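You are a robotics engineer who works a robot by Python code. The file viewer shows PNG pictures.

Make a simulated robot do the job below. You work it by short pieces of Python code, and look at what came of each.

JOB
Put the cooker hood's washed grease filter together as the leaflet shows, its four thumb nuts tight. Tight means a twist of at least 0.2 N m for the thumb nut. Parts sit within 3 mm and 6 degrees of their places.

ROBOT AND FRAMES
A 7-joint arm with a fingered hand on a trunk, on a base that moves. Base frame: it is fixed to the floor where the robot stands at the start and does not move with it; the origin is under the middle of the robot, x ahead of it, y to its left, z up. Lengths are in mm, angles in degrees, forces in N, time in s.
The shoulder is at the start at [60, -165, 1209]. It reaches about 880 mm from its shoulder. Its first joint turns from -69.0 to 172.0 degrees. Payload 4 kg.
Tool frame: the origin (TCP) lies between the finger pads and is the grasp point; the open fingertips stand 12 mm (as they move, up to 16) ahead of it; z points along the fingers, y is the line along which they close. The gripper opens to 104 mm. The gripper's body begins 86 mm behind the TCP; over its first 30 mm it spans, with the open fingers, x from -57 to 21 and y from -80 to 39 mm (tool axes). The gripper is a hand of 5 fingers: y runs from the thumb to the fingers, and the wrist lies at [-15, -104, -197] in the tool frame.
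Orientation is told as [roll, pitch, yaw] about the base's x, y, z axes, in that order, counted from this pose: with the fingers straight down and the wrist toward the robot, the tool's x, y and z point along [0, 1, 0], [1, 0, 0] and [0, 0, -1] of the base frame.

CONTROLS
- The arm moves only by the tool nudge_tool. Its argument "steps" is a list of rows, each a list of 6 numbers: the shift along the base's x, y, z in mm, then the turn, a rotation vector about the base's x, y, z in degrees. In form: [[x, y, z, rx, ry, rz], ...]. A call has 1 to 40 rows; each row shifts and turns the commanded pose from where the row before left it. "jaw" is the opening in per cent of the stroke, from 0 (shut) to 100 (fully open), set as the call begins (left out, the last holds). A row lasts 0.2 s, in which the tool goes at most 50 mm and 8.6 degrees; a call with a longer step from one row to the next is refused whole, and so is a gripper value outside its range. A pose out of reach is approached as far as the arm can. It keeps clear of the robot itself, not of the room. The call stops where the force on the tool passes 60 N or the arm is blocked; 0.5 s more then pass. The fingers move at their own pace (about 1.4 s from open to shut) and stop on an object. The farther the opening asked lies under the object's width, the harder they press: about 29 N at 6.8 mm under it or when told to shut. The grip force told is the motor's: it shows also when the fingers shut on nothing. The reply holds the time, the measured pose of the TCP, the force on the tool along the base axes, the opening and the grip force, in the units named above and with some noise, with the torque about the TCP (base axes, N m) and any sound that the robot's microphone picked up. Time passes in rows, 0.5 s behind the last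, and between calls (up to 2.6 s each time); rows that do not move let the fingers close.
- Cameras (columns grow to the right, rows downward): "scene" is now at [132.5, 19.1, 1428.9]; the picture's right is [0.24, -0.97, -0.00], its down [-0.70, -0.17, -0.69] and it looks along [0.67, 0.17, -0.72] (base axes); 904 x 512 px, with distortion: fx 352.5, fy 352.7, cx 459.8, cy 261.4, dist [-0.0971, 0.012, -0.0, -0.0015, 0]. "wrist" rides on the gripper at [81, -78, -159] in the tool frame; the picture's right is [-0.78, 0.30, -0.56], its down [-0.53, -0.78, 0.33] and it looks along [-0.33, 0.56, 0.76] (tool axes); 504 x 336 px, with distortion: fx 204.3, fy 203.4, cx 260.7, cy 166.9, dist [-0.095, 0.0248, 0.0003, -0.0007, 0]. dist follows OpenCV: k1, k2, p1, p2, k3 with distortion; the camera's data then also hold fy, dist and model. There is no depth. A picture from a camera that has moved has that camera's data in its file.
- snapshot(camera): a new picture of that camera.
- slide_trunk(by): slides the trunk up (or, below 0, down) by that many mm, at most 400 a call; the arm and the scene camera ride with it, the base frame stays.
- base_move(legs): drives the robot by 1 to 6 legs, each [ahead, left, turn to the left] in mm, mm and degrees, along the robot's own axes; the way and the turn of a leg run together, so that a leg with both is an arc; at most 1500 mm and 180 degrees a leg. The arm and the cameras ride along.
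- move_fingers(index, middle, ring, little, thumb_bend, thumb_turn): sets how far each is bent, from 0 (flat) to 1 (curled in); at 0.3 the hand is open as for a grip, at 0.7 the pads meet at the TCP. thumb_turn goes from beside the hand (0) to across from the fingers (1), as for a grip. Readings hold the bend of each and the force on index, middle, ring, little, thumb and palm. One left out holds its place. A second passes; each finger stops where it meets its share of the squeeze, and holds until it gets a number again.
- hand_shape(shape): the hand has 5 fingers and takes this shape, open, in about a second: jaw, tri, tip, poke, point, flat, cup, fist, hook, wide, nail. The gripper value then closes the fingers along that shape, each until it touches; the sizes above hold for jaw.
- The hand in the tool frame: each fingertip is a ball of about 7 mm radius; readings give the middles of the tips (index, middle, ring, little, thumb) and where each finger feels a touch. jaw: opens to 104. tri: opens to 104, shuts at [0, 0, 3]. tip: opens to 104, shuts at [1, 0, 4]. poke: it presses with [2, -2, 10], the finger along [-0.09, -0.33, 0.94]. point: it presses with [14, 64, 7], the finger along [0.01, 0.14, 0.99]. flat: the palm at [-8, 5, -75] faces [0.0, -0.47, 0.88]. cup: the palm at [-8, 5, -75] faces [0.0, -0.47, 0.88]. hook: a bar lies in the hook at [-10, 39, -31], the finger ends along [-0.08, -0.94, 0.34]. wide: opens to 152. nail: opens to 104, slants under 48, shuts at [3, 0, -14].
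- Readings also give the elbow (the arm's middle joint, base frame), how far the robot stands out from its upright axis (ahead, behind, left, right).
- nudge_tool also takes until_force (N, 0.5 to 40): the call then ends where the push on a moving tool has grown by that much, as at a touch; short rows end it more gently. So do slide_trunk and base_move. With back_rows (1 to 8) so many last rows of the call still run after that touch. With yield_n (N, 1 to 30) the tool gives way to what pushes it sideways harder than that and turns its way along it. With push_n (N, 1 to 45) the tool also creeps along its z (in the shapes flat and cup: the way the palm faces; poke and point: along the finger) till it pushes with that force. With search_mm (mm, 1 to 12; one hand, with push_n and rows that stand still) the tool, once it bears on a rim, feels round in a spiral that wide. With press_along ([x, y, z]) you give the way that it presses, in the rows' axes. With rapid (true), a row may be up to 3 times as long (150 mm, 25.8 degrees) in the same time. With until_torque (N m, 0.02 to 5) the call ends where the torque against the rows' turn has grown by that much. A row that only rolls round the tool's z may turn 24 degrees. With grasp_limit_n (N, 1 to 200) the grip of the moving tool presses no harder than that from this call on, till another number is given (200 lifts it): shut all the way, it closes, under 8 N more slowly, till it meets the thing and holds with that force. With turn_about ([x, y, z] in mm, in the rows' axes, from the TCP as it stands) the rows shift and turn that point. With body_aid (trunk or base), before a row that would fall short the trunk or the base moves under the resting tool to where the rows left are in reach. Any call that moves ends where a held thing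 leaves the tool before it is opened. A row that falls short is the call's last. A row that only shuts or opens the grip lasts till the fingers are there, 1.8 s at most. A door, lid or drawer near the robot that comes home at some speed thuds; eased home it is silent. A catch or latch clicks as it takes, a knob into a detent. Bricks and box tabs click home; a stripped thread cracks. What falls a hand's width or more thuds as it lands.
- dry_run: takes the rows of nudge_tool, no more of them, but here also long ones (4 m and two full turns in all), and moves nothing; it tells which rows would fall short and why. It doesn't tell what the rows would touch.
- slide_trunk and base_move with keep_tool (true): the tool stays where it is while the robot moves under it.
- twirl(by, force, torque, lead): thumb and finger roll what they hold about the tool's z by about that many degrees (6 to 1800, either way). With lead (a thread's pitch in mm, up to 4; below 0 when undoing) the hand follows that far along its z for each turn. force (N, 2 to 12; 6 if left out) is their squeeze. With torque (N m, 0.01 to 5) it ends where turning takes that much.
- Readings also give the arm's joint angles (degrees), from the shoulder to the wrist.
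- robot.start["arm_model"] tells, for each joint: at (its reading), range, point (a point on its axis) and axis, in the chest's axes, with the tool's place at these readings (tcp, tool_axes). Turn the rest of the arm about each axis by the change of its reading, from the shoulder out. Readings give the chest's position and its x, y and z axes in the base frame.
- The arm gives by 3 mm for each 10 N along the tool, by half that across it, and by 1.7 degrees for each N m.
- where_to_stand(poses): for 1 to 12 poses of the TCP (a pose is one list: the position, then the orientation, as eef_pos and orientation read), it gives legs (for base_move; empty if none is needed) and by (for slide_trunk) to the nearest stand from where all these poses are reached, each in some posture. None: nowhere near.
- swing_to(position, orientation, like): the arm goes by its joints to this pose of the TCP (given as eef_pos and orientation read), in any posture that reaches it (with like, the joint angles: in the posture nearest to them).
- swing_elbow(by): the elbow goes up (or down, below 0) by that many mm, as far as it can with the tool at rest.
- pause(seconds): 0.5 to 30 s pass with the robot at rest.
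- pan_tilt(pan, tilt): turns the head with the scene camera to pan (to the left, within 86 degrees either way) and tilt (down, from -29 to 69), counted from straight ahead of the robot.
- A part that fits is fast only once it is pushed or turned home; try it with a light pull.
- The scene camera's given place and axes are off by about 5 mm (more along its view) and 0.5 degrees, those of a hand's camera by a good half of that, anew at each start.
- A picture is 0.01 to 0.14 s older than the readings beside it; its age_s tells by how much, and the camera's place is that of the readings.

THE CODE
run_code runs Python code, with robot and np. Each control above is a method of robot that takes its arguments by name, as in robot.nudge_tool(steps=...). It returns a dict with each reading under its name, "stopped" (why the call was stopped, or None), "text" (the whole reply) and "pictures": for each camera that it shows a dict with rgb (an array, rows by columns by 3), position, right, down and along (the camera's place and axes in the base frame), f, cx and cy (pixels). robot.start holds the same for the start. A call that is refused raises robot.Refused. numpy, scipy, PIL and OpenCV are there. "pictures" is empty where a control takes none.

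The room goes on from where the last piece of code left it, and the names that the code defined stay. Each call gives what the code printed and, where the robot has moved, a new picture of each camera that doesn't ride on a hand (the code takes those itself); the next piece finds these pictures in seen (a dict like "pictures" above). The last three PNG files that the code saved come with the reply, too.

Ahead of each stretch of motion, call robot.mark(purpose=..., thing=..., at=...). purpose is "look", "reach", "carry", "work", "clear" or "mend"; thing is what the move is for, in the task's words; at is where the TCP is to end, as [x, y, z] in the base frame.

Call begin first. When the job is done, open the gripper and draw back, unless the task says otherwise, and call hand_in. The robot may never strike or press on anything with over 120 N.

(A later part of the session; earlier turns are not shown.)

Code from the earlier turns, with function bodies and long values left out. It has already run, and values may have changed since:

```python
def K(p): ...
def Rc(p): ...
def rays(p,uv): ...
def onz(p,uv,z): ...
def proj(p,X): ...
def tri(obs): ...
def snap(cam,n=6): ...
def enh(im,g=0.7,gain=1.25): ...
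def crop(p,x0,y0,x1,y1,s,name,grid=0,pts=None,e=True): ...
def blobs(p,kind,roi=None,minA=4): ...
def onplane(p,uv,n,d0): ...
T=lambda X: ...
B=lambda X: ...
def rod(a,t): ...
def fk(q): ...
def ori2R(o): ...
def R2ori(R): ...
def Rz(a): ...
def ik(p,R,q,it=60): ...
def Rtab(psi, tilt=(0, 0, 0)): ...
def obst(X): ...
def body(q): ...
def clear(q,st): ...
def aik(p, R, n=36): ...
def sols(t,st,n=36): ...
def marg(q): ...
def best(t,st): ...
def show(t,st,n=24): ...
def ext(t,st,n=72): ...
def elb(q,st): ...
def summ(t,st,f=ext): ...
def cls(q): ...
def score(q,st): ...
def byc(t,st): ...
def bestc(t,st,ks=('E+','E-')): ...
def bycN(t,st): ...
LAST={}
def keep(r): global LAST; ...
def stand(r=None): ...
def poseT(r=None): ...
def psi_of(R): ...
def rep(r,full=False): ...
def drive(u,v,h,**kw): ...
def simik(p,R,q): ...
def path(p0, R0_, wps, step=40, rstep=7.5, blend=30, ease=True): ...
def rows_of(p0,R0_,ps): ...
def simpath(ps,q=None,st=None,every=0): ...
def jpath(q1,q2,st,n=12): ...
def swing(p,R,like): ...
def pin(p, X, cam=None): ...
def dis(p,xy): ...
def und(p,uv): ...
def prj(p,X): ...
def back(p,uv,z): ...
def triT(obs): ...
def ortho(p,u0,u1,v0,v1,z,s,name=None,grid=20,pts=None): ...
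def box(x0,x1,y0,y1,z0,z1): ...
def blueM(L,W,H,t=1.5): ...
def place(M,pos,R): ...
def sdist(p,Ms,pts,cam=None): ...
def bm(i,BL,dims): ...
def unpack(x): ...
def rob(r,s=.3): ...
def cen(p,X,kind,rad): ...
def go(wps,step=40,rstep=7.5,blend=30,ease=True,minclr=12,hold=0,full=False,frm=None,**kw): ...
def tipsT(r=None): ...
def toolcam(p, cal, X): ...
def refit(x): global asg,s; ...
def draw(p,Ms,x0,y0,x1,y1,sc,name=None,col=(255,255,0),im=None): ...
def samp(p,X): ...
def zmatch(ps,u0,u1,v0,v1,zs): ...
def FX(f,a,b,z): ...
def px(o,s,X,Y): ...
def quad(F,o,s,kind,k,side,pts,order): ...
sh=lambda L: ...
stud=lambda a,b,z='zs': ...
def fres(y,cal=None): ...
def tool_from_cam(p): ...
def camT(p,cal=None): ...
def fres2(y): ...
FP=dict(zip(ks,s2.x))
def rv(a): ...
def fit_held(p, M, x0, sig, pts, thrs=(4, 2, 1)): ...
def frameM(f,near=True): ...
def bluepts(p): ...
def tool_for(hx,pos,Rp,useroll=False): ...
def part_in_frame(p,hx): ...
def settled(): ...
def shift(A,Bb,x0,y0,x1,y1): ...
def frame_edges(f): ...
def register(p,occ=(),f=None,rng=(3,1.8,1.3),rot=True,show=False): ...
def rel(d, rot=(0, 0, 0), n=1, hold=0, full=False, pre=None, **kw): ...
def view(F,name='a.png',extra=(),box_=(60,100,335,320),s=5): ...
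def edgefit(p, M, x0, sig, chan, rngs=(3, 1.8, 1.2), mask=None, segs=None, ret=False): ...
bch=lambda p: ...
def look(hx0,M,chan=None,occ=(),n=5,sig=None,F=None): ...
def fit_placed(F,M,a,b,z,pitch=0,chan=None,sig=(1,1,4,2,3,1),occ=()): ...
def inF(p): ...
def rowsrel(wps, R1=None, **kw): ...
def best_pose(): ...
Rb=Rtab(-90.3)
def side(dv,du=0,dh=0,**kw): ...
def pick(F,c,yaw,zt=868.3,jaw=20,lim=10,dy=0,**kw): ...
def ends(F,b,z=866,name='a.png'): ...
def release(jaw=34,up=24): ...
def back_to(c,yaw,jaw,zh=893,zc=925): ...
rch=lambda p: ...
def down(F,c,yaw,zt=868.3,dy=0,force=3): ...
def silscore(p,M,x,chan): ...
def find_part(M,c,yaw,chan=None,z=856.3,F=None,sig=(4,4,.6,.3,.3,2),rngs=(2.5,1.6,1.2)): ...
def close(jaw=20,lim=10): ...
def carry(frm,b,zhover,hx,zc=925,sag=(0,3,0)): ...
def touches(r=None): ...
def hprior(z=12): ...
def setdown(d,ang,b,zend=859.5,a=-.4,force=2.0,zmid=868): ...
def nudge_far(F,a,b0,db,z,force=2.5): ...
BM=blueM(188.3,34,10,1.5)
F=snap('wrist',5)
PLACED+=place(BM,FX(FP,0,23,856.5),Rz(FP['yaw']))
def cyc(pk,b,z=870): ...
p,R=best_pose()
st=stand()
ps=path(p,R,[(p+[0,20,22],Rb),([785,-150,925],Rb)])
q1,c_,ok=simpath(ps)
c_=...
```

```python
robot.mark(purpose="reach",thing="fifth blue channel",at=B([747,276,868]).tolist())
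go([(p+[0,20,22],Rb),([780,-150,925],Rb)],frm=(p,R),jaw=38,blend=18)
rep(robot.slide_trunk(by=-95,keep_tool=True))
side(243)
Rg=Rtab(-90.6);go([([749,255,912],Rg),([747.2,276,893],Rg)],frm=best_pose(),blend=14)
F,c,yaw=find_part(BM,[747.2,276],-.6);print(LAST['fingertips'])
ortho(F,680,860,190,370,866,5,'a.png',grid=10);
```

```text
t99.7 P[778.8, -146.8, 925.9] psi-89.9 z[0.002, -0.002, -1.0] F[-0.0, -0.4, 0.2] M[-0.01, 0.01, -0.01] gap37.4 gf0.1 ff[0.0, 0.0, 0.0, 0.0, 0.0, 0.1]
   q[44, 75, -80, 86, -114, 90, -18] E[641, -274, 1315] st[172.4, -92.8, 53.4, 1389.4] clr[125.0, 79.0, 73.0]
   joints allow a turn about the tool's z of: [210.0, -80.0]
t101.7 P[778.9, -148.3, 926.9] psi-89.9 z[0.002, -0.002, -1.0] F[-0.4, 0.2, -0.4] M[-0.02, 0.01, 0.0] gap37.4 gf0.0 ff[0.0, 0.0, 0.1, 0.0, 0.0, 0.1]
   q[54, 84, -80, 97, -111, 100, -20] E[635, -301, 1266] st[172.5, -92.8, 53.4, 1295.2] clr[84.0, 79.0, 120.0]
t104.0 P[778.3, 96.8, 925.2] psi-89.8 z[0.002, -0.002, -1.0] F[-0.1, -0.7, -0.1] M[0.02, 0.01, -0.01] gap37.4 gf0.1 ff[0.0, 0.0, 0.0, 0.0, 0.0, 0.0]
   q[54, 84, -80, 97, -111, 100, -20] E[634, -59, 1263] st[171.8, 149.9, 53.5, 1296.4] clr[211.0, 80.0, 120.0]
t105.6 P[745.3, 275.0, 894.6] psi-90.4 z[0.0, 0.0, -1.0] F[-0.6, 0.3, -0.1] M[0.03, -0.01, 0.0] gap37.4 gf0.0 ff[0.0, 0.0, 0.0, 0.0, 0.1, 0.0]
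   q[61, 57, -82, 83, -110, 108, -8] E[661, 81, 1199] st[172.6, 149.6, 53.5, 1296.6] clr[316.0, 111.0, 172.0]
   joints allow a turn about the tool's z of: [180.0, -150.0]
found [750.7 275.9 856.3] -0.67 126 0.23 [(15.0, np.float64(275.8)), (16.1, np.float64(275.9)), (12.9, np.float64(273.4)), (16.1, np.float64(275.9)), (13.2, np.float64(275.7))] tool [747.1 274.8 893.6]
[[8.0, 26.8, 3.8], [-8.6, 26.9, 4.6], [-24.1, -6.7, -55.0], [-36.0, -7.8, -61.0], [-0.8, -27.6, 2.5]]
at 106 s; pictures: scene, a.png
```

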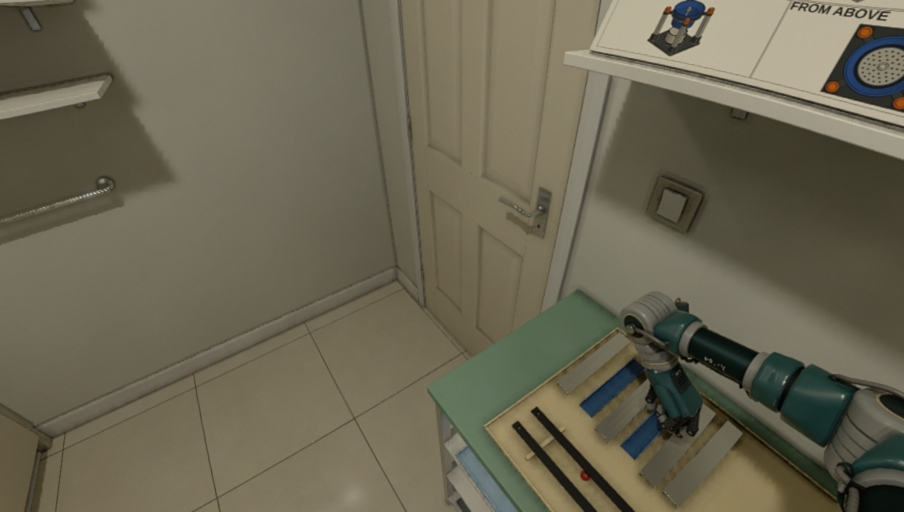

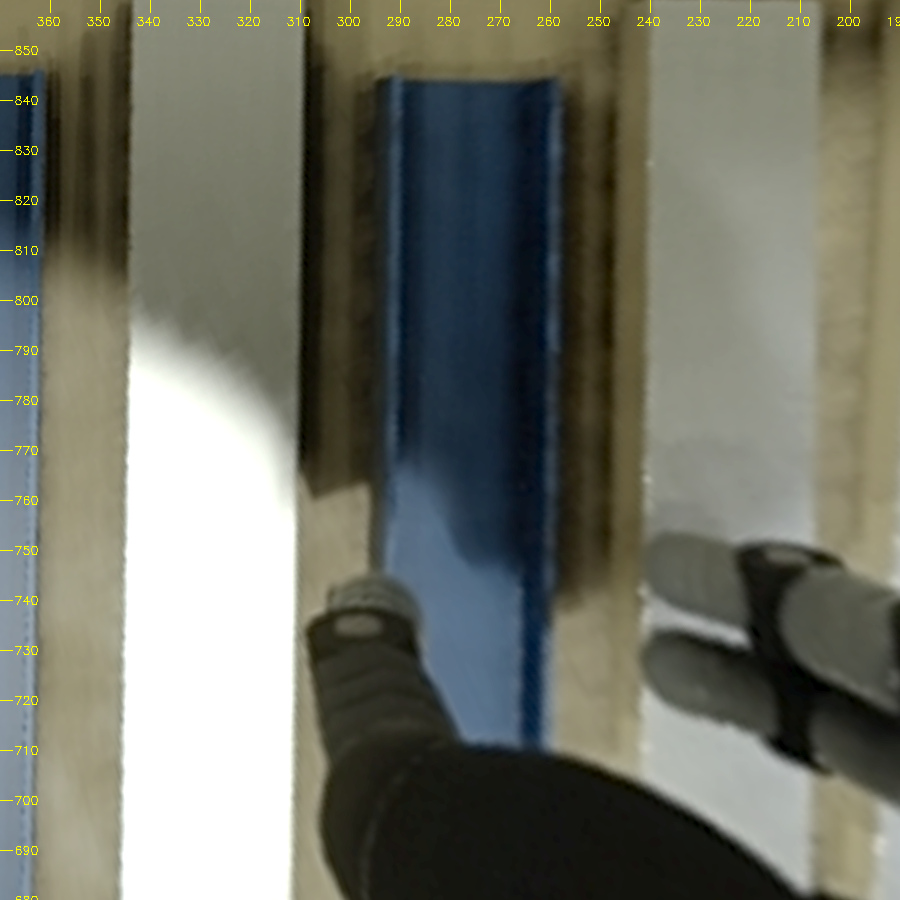

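```python
def relT(d,ws=(1,),rot=(0,0,0),hold=0,full=False,**kw):
    rows=[np.r_[B(np.array(d,float)*w),B(np.array(rot,float)*w)].tolist() for w in ws]
    return rep(robot.nudge_tool(steps=rows+[[0]*6]*hold,**kw),full)
frm=down(F,c,yaw,zt=873.3,dy=0)
r=relT([0,-4,0],ws=(.5,.5),jaw=47,full=True)
G=snap('wrist',4);ortho(G,680,860,190,370,866,5,'a.png',grid=10);print(tool_from_cam(G)[0])
```

```text
t107.5 P[750.6, 276.5, 872.6] psi-90.9 z[-0.002, 0.0, -1.0] F[1.3, 0.2, 0.1] M[0.0, 0.02, 0.0] gap37.7 gf0.0 ff[0.0, 0.1, 0.0, 0.0, 0.3, 0.1]
   q[60, 55, -83, 79, -110, 106, -9] E[656, 92, 1189] st[172.5, 149.7, 53.5, 1296.6] clr[322.0, 105.0, 181.0]
   joints allow a turn about the tool's z of: [180.0, -150.0]
   tips[[8.0, 26.8, 3.8], [-8.4, 26.0, 4.1], [-24.1, -6.7, -55.0], [-36.0, -7.8, -61.0], [0.3, -28.0, 2.8]] bend[0.55, 0.55, 0.95, 0.96, 0.56, 1.0]
t108.2 P[752.2, 271.4, 874.3] psi-90.9 z[-0.002, 0.0, -1.0] F[-0.2, 0.1, 1.5] M[-0.04, 0.04, 0.0] gap46.7 gf0.0 ff[0.0, 0.8, 0.0, 0.0, 0.0, 0.1]
   q[59, 55, -83, 80, -110, 106, -10] E[659, 87, 1194] st[172.4, 149.8, 53.5, 1296.6] clr[318.0, 104.0, 180.0]
   touch: [-, [-8.4, 38.1, 6.2], -, -, -] / joints allow a turn about the tool's z of: [180.0, -150.0]
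   tips[[8.9, 31.1, 4.4], [-9.0, 31.8, 3.7], [-24.1, -6.7, -55.0], [-36.0, -7.8, -61.0], [0.1, -32.0, 2.6]] bend[0.51, 0.52, 0.95, 0.96, 0.52, 1.0]
[753.19750748 270.90548928 871.93458131]
at 108 s; pictures: scene, a.png
```

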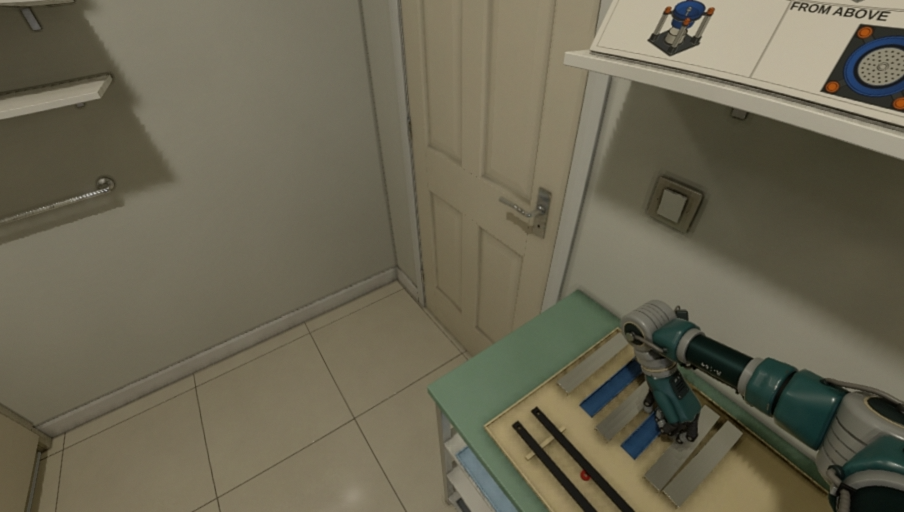

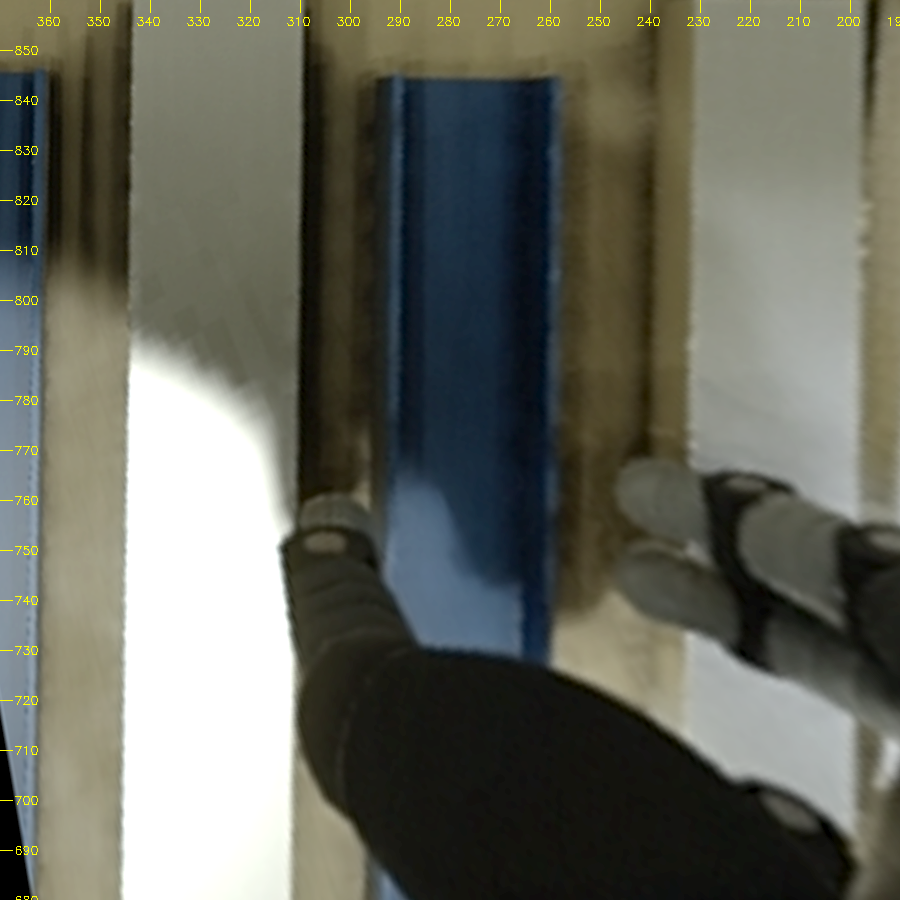

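```python
rep(robot.nudge_tool(steps=[np.r_[B([-.8,3.6,0]),0,0,0].tolist(),[0,0,-2.4,0,0,0],[0,0,-2.3,0,0,0]],jaw=38))
close()
def held(M,chan=bch,z=12):
    G=snap('wrist',5);hp=hprior(z);h,n,sd=edgefit(G,M,np.array(hp),np.array([3,.7,.7,.3,.3,2]),chan(G),rngs=(3,1.8,1.2));print('in hand',h.round(2),n,sd,np.round(hp,1));return G,h
G,hh=held(BM)
robot.mark(purpose="carry",thing="fifth blue channel",at=B(FX(FP,0,69,872)).tolist())
frm=best_pose();r=carry(frm,69,877,hh,sag=(1,3.5,0))
SIG2=np.array([.3,.4,.3,.3,.3,1])
F,hx,d,ang=look(hh,BM,occ=PLACED,sig=SIG2);view(F,box_=(110,90,335,300),s=4)
```

```text
t109.3 P[749.8, 275.3, 867.7] psi-90.9 z[-0.002, -0.002, -1.0] F[0.5, -0.2, 0.6] M[-0.07, 0.01, -0.01] gap39.5 gf0.1 ff[0.1, 1.2, 0.0, 0.0, 0.1, 0.0]
   q[59, 55, -83, 79, -111, 105, -9] E[659, 90, 1191] st[172.4, 149.8, 53.5, 1296.6] clr[322.0, 106.0, 183.0]
   touch: [-, [-9.2, 42.1, 0.8], -, -, -] / joints allow a turn about the tool's z of: [180.0, -150.0]
t110.5 P[750.0, 275.4, 867.3] psi-90.9 z[-0.002, 0.0, -1.0] F[0.5, 0.0, 0.4] M[0.05, -0.01, 0.04] gap30.4 gf9.9 ff[4.6, 4.6, 0.0, 0.0, 9.1, 0.1]
   q[59, 55, -83, 79, -111, 105, -9] E[659, 90, 1191] st[172.6, 149.8, 53.5, 1296.6] clr[322.0, 105.0, 183.0]
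   mean force: [0.14, 0.14, 0.74] / touch: [[8.8, 16.6, 3.9], [-9.2, 16.5, 4.2], -, -, [-0.4, -18.3, 2.6]] / joints allow a turn about the tool's z of: [180.0, -150.0]
in hand [-0.04 -0.22 10.87 -0.05  0.24 -0.36] 155 0.33 [ 0.  -0.9 12.   0.   0.  -0.6]
t115.5 P[801.6, -391.3, 886.1] psi-89.9 z[-0.003, -0.0, -1.0] F[0.3, 0.3, 0.1] M[0.0, 0.01, -0.03] gap28.5 gf9.6 ff[4.8, 4.9, 0.0, 0.1, 9.8, 0.0]
   q[54, 94, -147, 45, -51, 33, -88] E[593, -113, 1291] st[172.3, 146.9, 53.5, 1296.6] clr[69.0, 56.0, 119.0]
   touch: [[8.5, 15.5, 4.3], [-8.5, 15.8, 4.2], -, -, [-0.8, -17.1, 2.7]] / joints allow a turn about the tool's z of: [20.0, -30.0]
held [-0.41 -1.36 11.1  -0.12  0.3  -0.92] 194 0.32 reg [-0.14  0.04 -1.75 -0.04 -0.05  0.01] 432 0.3 
  part a,b,z [  2.72  68.69 873.93] ang [-0.15 -0.3   0.31]
at 116 s; pictures: scene, a.png
```

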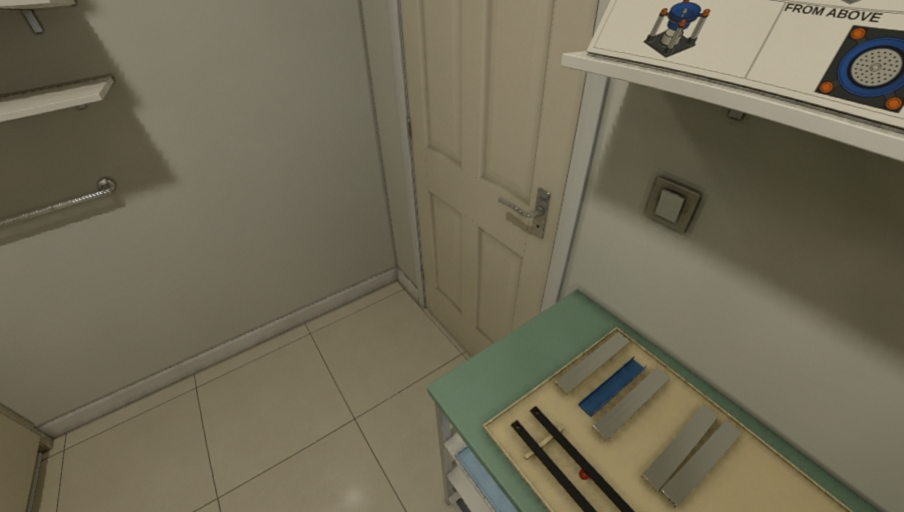

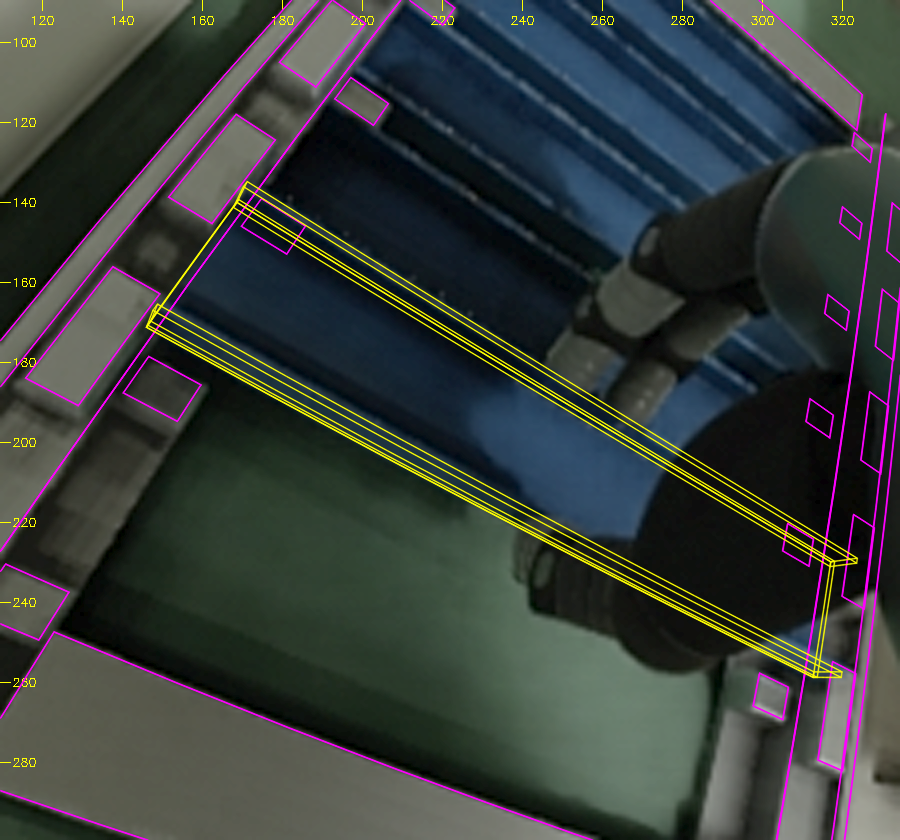

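```python
rel([0-d[0],69.2-d[1],869.3-d[2]],[0,0,-ang[2]*.7],n=1,pre=-1)
F,hx,d,ang=look(hh,BM,occ=PLACED,sig=SIG2);ends(F,69);print(FX(FP,95,69,0),FX(FP,-95,69,0),camT(F)[0])
```

```text
t116.5 P[797.8, -390.4, 881.3] psi-89.9 z[-0.003, -0.0, -1.0] F[0.3, 0.1, -0.6] M[0.01, -0.0, 0.0] gap28.5 gf10.4 ff[5.0, 4.4, 0.0, 0.0, 9.3, 0.0]
   q[51, 93, -146, 46, -50, 32, -88] E[596, -114, 1287] st[172.4, 147.0, 53.5, 1296.6] clr[67.0, 58.0, 119.0]
   touch: [[8.0, 15.3, 3.3], [-8.2, 16.5, 3.8], -, -, [-0.3, -18.1, 3.3]] / joints allow a turn about the tool's z of: [20.0, -30.0]
held [-0.33 -1.35 11.05 -0.15  0.42 -0.29] 186 0.31 reg [-0.72 -0.18 -1.69 -0.03 -0.02  0.04] 454 0.28 
  part a,b,z [ -0.63  69.61 868.74] ang [-0.2  -0.37 -0.41]
[ 893.84189211 -388.37244561    0.        ] [ 703.86169563 -391.11560907    0.        ] [ 876.4257412  -312.96570957 1037.00933028]
at 117 s; pictures: scene, a.png
```

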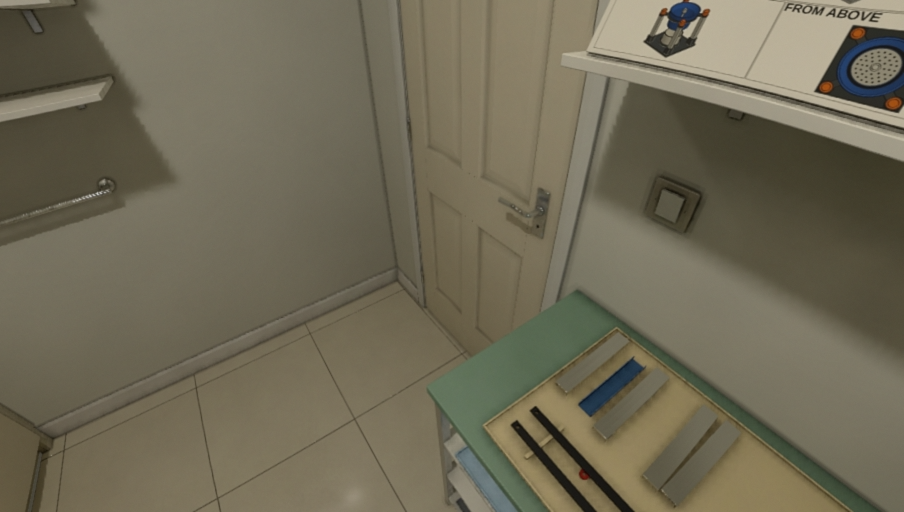

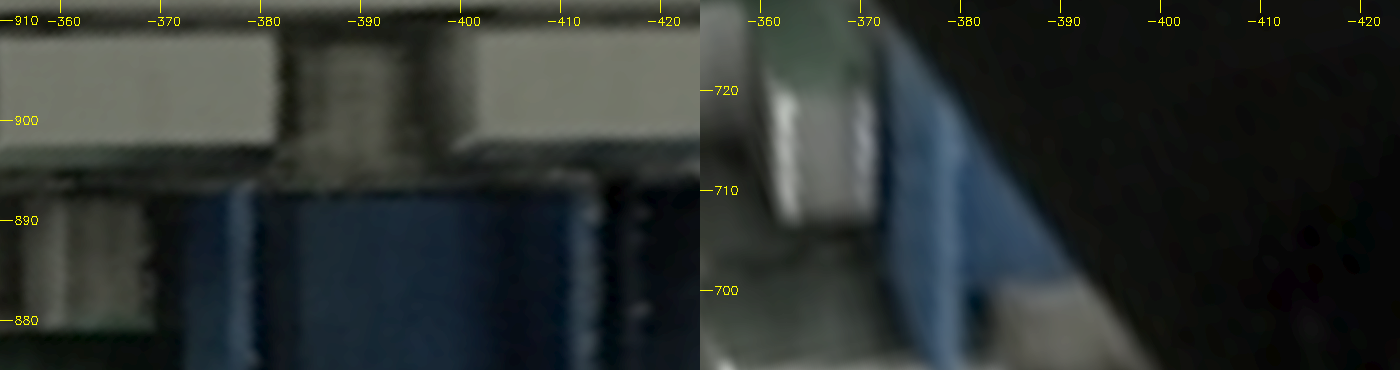

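```python
r=rel([.7,0,-9],[0,0,.4],n=6,pre=0,until_force=2.0)
F,hx,d,ang=look(hh,BM,occ=PLACED,sig=np.array([.5,.5,.4,.5,1.5,1]));ends(F,69)
```

```text
t118.6 P[798.4, -389.1, 874.1] psi-89.3 z[-0.005, -0.0, -1.0] F[0.0, 0.4, 0.0] M[0.0, 0.03, -0.01] gap28.6 gf10.6 ff[4.6, 5.0, 0.1, 0.0, 9.4, 0.0]
   q[46, 90, -147, 44, -41, 30, -92] E[604, -103, 1277] st[172.5, 147.2, 53.5, 1296.5] clr[68.0, 58.0, 122.0]
   STOP stopped in row 7: the force on the tool changed by as much as was asked; the commanded pose now lies on the row's line, as far along as the tool got
   touch: [[7.9, 15.7, 4.0], [-8.4, 16.0, 3.6], -, -, [0.0, -18.0, 3.1]] / joints allow a turn about the tool's z of: [20.0, -20.0] / stopped in row 7: the force on the tool changed by as much as was asked; the commanded pose now lies on the row's line, as far along as the tool got
held [-0.19 -1.44 11.1  -0.13 -1.94 -0.49] 128 0.37 reg [-0.12 -0.8  -0.67 -0.03 -0.03  0.01] 443 0.3 
  part a,b,z [  0.41  69.71 861.59] ang [-0.11  2.19  0.33]
at 119 s; pictures: scene, a.png
```

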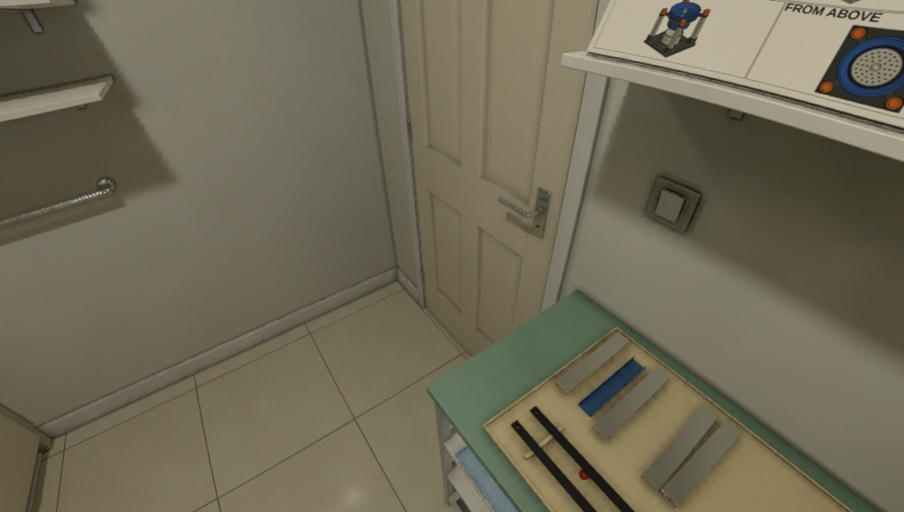

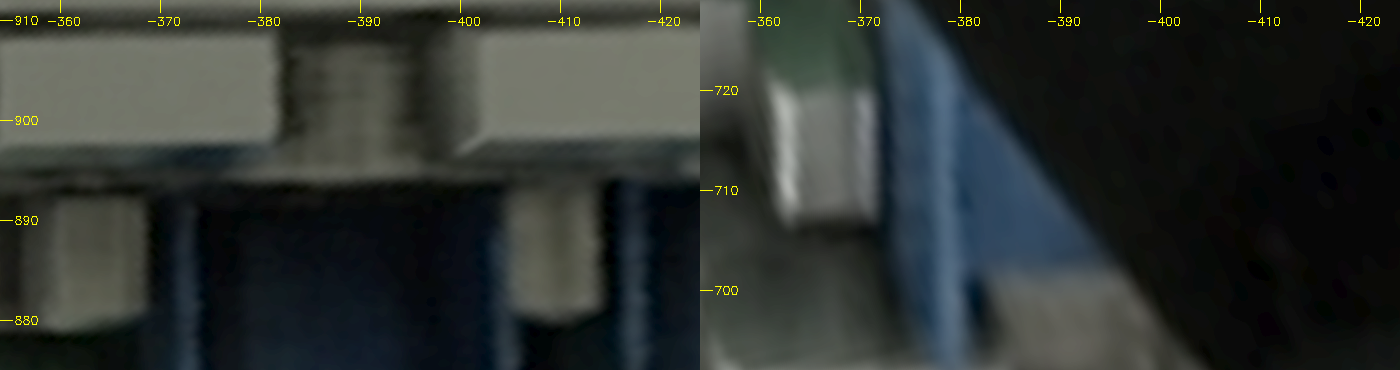

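```python
r=rel([1.2,-.2,.2],hold=1)
F,hx,d,ang=look(hh,BM,occ=PLACED,sig=np.array([.5,.5,.4,.5,2,1]));ends(F,69)
```

```text
t119.6 P[799.0, -389.9, 873.7] psi-89.3 z[-0.003, -0.0, -1.0] F[-1.7, -0.4, 0.1] M[0.0, 0.02, 0.0] gap28.6 gf9.9 ff[4.6, 4.8, 0.1, 0.0, 9.3, 0.0]
   q[46, 90, -147, 44, -40, 30, -93] E[607, -105, 1278] st[172.5, 147.2, 53.5, 1296.6] clr[69.0, 57.0, 123.0]
   touch: [[8.1, 15.9, 4.1], [-8.7, 17.5, 3.8], -, -, [0.1, -17.9, 3.5]] / joints allow a turn about the tool's z of: [20.0, -20.0]
held [-0.22 -1.51 10.96 -0.21 -0.11 -0.22] 137 0.35 reg [-0.39 -1.86 -1.6  -0.02 -0.03  0.02] 445 0.28 
  part a,b,z [  1.35  69.48 861.95] ang [-0.24  0.26  0.04]
at 120 s; pictures: scene, a.png
```

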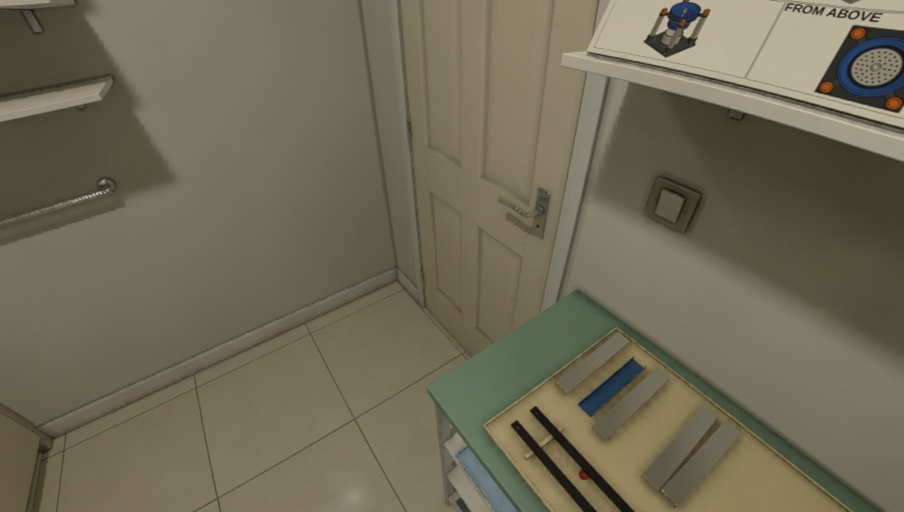

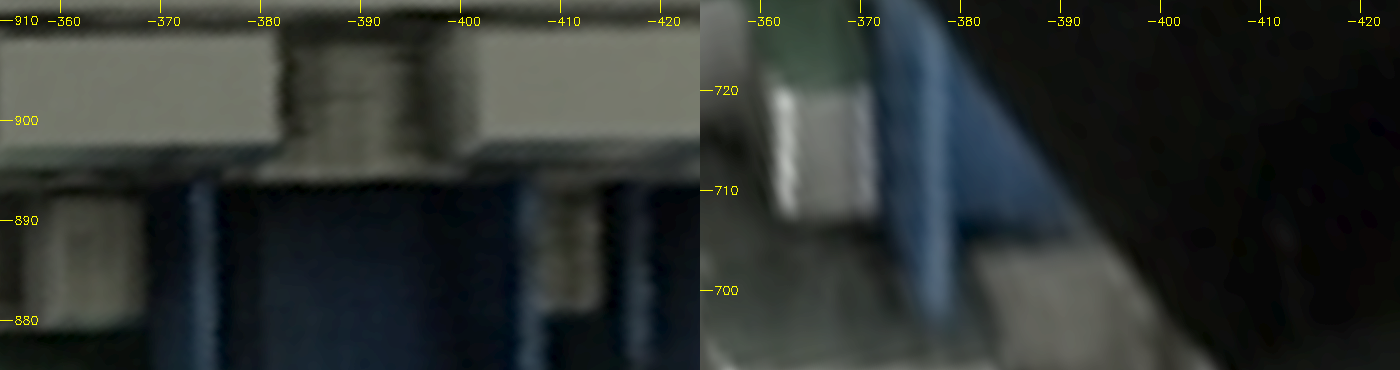

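```python
r=rel([-.4,0,-3],n=2,until_force=2.5)
robot.mark(purpose="clear",thing="fifth blue channel",at=B([799,-390,900]).tolist())
release(jaw=35)
F=snap('wrist',5);fit_placed(F,BM,0,69,856.5,occ=PLACED);ends(F,69)
```

```text
t120.6 P[801.3, -389.5, 874.4] psi-89.3 z[-0.003, -0.0, -1.0] F[-0.7, 1.3, 0.0] M[0.01, -0.02, 0.04] gap28.3 gf10.3 ff[4.5, 5.9, 0.0, 0.0, 9.5, 0.1]
   q[45, 90, -147, 43, -38, 30, -94] E[608, -103, 1275] st[172.4, 147.4, 53.5, 1296.5] clr[69.0, 57.0, 124.0]
   STOP stopped in row 2: the force on the tool changed by as much as was asked; the commanded pose now lies on the row's line, as far along as the tool got
   touch: [[8.5, 15.8, 4.3], [-8.5, 17.9, 3.3], -, -, [-0.1, -18.2, 2.4]] / joints allow a turn about the tool's z of: [20.0, -20.0] / stopped in row 2: the force on the tool changed by as much as was asked; the commanded pose now lies on the row's line, as far along as the tool got
t121.9 P[801.5, -387.1, 875.9] psi-89.3 z[-0.003, -0.0, -1.0] F[-0.4, 2.8, 2.1] M[0.01, -0.01, 0.0] gap34.4 gf0.0 ff[1.7, 1.7, 0.0, 0.0, 0.0, 0.0]
   q[46, 90, -146, 44, -41, 30, -92] E[606, -103, 1278] st[173.4, 148.1, 53.5, 1296.6] clr[70.0, 56.0, 122.0]
   touch: [[7.6, 29.9, 8.6], [-11.5, 29.9, 8.0], -, -, -] / joints allow a turn about the tool's z of: [20.0, -20.0]
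t123.0 P[800.7, -390.1, 898.8] psi-89.3 z[-0.003, -0.0, -1.0] F[-0.6, 0.3, -0.2] M[-0.02, 0.02, -0.01] gap36.9 gf0.0 ff[0.0, 0.0, 0.0, 0.1, 0.0, 0.0]
   q[47, 96, -137, 47, -56, 33, -87] E[592, -120, 1303] st[171.1, 148.0, 53.5, 1299.2] clr[70.0, 59.0, 112.0]
   joints allow a turn about the tool's z of: [20.0, -50.0]
placed [  0.93  70.22 856.65] [-0.18 -0.77  0.27] 163 0.26 reg [-0.23  0.39 -1.61 -0.01 -0.03 -0.03] ends z [857.9 855.4]
at 123 s; pictures: scene, a.png
```

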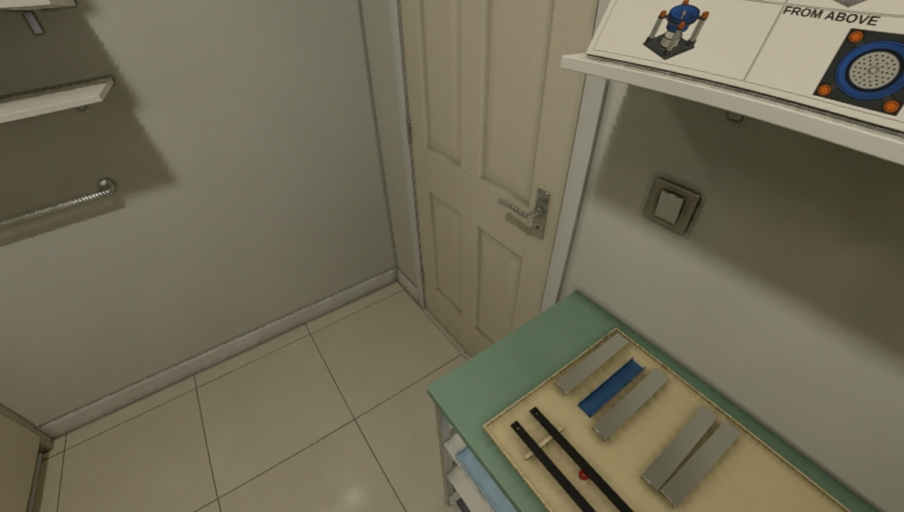

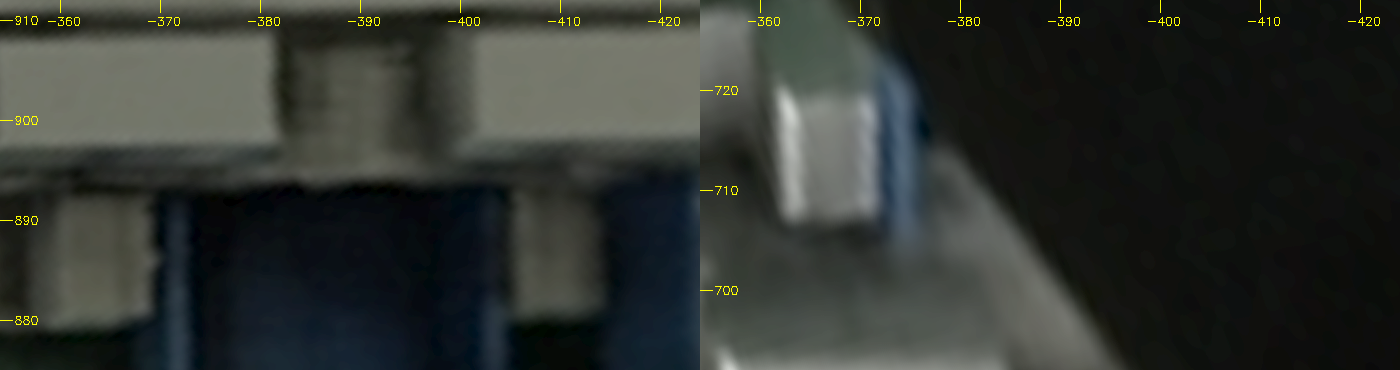

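```python
PLACED+=place(BM,FX(FP,0,69,856.5),Rz(FP['yaw']))
robot.mark(purpose="reach",thing="sixth blue channel",at=B([749,380,869]).tolist())
back_to([750,380.2],-.6,39)
F,c,yaw=find_part(BM,[750,379.5],-.6)
ortho(F,680,900,300,480,866,4,'a.png',grid=10);
```

```text
t127.7 P[748.8, 382.3, 895.1] psi-90.3 z[-0.0, -0.009, -1.0] F[-0.0, 0.7, -0.4] M[-0.03, 0.01, 0.0] gap39.1 gf0.0 ff[0.0, 0.1, 0.0, 0.0, 0.0, 0.0]
   q[70, 38, -92, 61, -104, 107, -11] E[649, 201, 1204] st[171.7, 152.8, 53.5, 1300.3] clr[413.0, 109.0, 170.0]
   joints allow a turn about the tool's z of: [190.0, -160.0]
found [750.7 380.3 857.5] -0.44 244 0.36 [(16.0, np.float64(380.3)), (16.0, np.float64(380.3)), (13.9, np.float64(376.5)), (16.0, np.float64(380.2)), (13.3, np.float64(380.1))] tool [749.1 382.4 896.5]
at 128 s; pictures: scene, a.png
```

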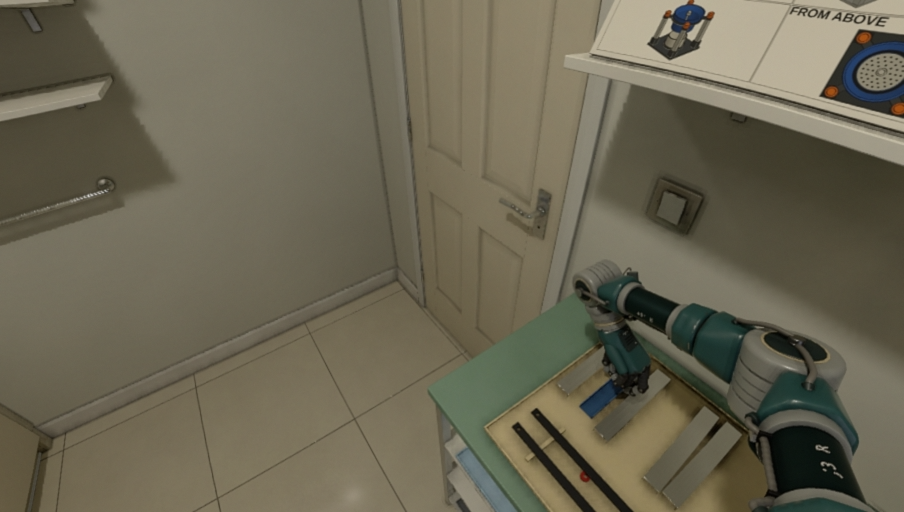

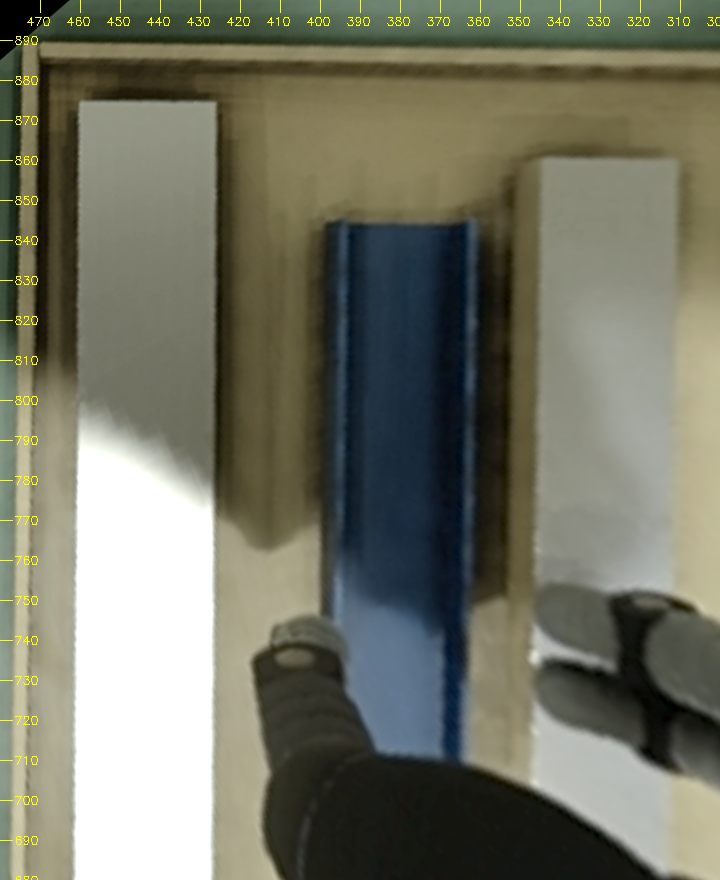

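```python
VG1=F
c[1]=379.9
frm=down(F,c,yaw,zt=873.3,dy=0)
relT([0,-4,0],ws=(.5,.5),jaw=47)
rep(robot.nudge_tool(steps=[np.r_[B([0,4,0]),0,0,0].tolist(),[0,0,-2.2,0,0,0],[0,0,-2.0,0,0,0]],jaw=38))
close()
G,hh=held(BM,z=12.8)
if all(touches()[i] for i in (0,1,4)):
    robot.mark(purpose="carry",thing="sixth blue channel",at=B(FX(FP,0,115,875)).tolist())
    frm=best_pose();r=carry(frm,115,878,hh,sag=(0,4,0))
    F,hx,d,ang=look(hh,BM,occ=PLACED,sig=SIG2);view(F,box_=(110,90,335,300),s=4)
```

```text
t129.4 P[751.9, 381.1, 872.5] psi-90.8 z[0.007, -0.002, -1.0] F[-0.5, 1.1, 1.2] M[-0.04, -0.01, 0.02] gap39.1 gf0.0 ff[0.0, 1.1, 0.1, 0.0, 0.0, 0.1]
   q[68, 37, -93, 58, -105, 104, -12] E[644, 202, 1194] st[171.5, 153.0, 53.5, 1300.3] clr[414.0, 107.0, 181.0]
   touch: [-, [-8.8, 34.8, 6.1], -, -, -] / joints allow a turn about the tool's z of: [180.0, -160.0]
   tips[[8.0, 26.7, 3.7], [-9.8, 25.3, 4.2], [-25.5, -7.4, -56.1], [-36.6, -8.6, -62.2], [-0.4, -27.8, 3.2]] bend[0.55, 0.55, 0.95, 0.96, 0.55, 1.0]
t130.3 P[750.3, 375.7, 873.1] psi-90.8 z[-0.005, 0.004, -1.0] F[-0.8, 0.9, 1.0] M[-0.02, 0.03, -0.02] gap48.0 gf0.1 ff[0.0, 0.5, 0.0, 0.0, 0.0, 0.0]
   q[68, 38, -92, 59, -105, 104, -12] E[647, 198, 1195] st[171.6, 152.7, 53.5, 1300.3] clr[411.0, 105.0, 180.0]
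   touch: [-, [-8.3, 40.6, 4.3], -, -, -] / joints allow a turn about the tool's z of: [180.0, -160.0]
t131.4 P[749.9, 380.8, 867.9] psi-90.8 z[-0.005, 0.004, -1.0] F[0.5, -0.4, -1.2] M[0.0, 0.0, 0.01] gap38.6 gf0.1 ff[0.0, 0.0, 0.0, 0.0, 0.0, 0.0]
   q[68, 37, -93, 58, -105, 103, -12] E[642, 202, 1193] st[171.6, 153.0, 53.5, 1300.3] clr[414.0, 106.0, 183.0]
   joints allow a turn about the tool's z of: [180.0, -160.0]
t132.5 P[750.0, 381.0, 867.9] psi-90.8 z[-0.005, 0.004, -1.0] F[-0.3, 0.7, -0.6] M[0.02, -0.02, 0.0] gap29.6 gf10.0 ff[5.0, 3.8, 0.0, 0.0, 8.9, 0.1]
   q[68, 37, -93, 58, -105, 103, -12] E[642, 202, 1193] st[171.7, 153.1, 53.5, 1300.2] clr[414.0, 106.0, 183.0]
   mean force: [0.03, 0.01, -0.13] / touch: [[8.7, 16.2, 4.6], [-8.6, 16.8, 4.3], -, -, [0.2, -16.9, 2.5]] / joints allow a turn about the tool's z of: [180.0, -160.0]
in hand [ 0.37 -0.35 11.61 -0.09  0.33 -1.41] 203 0.37 [ 0.  -0.2 12.8  0.   0.  -0.6]
t138.3 P[796.6, -339.4, 888.8] psi-90.2 z[0.002, -0.0, -1.0] F[0.0, 1.3, 0.1] M[0.01, 0.01, 0.02] gap27.7 gf10.2 ff[5.5, 4.1, 0.0, 0.0, 9.6, 0.0]
   q[68, 106, -131, 61, -95, 47, -66] E[555, -158, 1309] st[172.5, 147.9, 53.5, 1292.0] clr[70.0, 60.0, 137.0]
   touch: [[7.5, 15.6, 4.4], [-8.7, 15.9, 4.2], -, -, [-0.1, -17.4, 2.9]] / joints allow a turn about the tool's z of: [20.0, -70.0]
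held [ 0.55 -0.94 11.65 -0.14  0.47 -1.13] 132 0.3 reg [ 0.14 -1.64 -1.76  0.01 -0.03 -0.04] 373 0.2 
  part a,b,z [ -0.24 119.   876.18] ang [-0.1  -0.67  0.04]
at 138 s; pictures: scene, a.png
```

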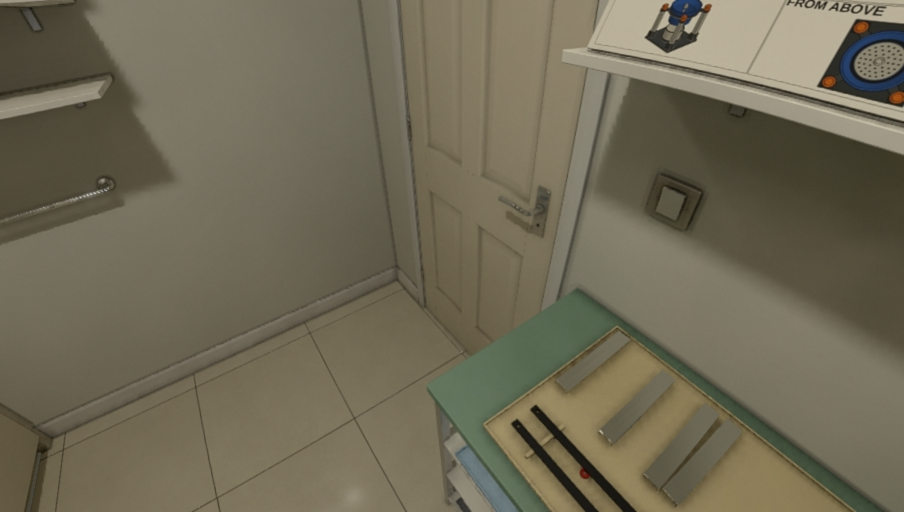

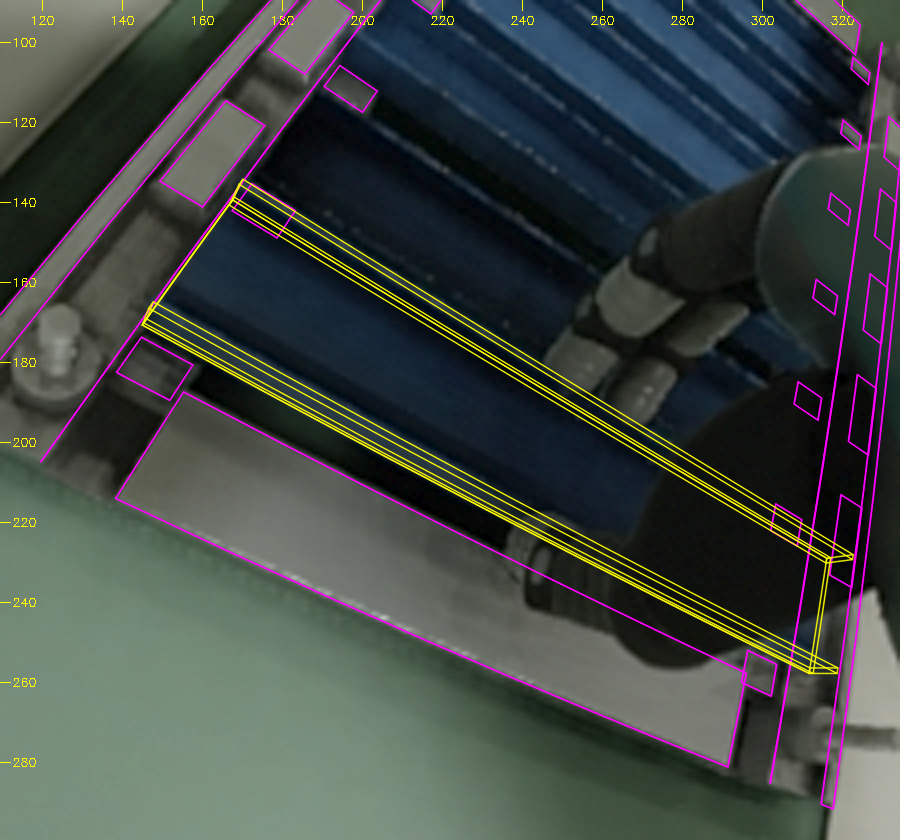

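```python
VFL=F
rel([.8-d[0],115.3-d[1],869.3-d[2]],[0,0,-ang[2]*.7],n=1,pre=-2)
F,hx,d,ang=look(hh,BM,occ=PLACED,sig=SIG2);ends(F,115);print(FX(FP,95,115,0),FX(FP,-95,115,0),camT(F)[0])
```

```text
t139.0 P[799.8, -344.4, 883.4] psi-90.3 z[0.0, 0.0, -1.0] F[-0.1, 0.4, 0.0] M[-0.03, 0.02, 0.02] gap27.7 gf10.8 ff[5.4, 4.1, 0.0, 0.0, 9.6, 0.0]
   q[70, 104, -134, 58, -92, 45, -68] E[560, -150, 1307] st[172.4, 147.8, 53.5, 1292.0] clr[70.0, 57.0, 135.0]
   touch: [[7.8, 15.9, 4.1], [-9.4, 15.9, 4.0], -, -, [-0.1, -17.5, 2.6]] / joints allow a turn about the tool's z of: [20.0, -110.0]
held [ 0.58 -0.53 11.68 -0.08  0.45 -1.14] 87 0.36 reg [-1.04 -1.21 -2.13  0.01 -0.04 -0.05] 395 0.28 
  part a,b,z [  2.61 114.56 869.26] ang [-0.11 -0.59  0.  ]
[ 893.1777578  -342.37724015    0.        ] [ 703.19756132 -345.12040361    0.        ] [ 878.13137299 -267.87042502 1038.46019286]
at 139 s; pictures: scene, a.png
```

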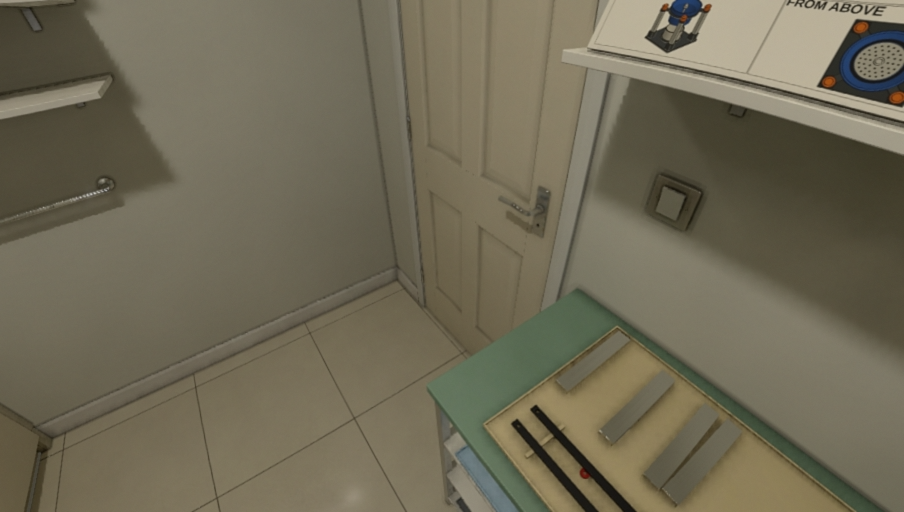

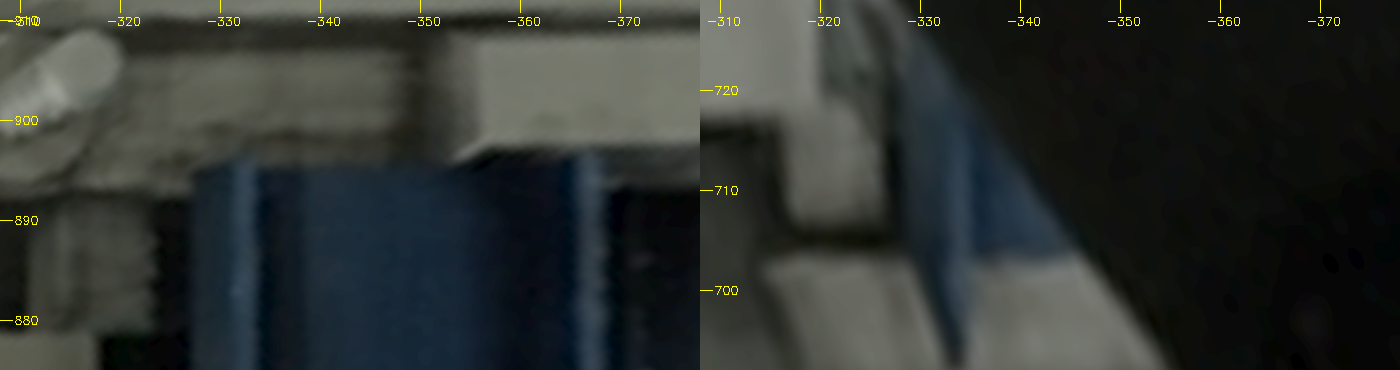

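```python
r=rel([-2.9,.6,-4.6],[0,0,.2],n=3,pre=0,until_force=2.0)
F,hx,d,ang=look(hh,BM,occ=PLACED,sig=np.array([.5,.5,.4,.5,1.5,1]));ends(F,115)
```

```text
t140.5 P[796.1, -343.6, 880.1] psi-90.2 z[0.002, 0.002, -1.0] F[0.8, 0.0, -0.2] M[0.0, 0.01, -0.04] gap27.8 gf9.6 ff[5.5, 4.2, 0.0, 0.0, 9.7, 0.0]
   q[69, 104, -134, 59, -93, 45, -67] E[560, -150, 1307] st[172.5, 147.8, 53.5, 1292.0] clr[69.0, 60.0, 135.0]
   STOP stopped in row 4: the force on the tool changed by as much as was asked; the commanded pose now lies on the row's line, as far along as the tool got
   touch: [[7.4, 16.4, 3.6], [-8.9, 16.7, 4.1], -, -, [-0.6, -18.1, 2.8]] / joints allow a turn about the tool's z of: [20.0, -60.0] / stopped in row 4: the force on the tool changed by as much as was asked; the commanded pose now lies on the row's line, as far along as the tool got
held [ 0.59 -0.59 11.62 -0.04 -0.15 -0.96] 80 0.34 reg [-0.04 -0.32 -1.28 -0.02 -0.02 -0.03] 399 0.19 
  part a,b,z [ -0.37 115.65 866.87] ang [ 0.08 -0.06 -0.12]
at 140 s; pictures: scene, a.png
```

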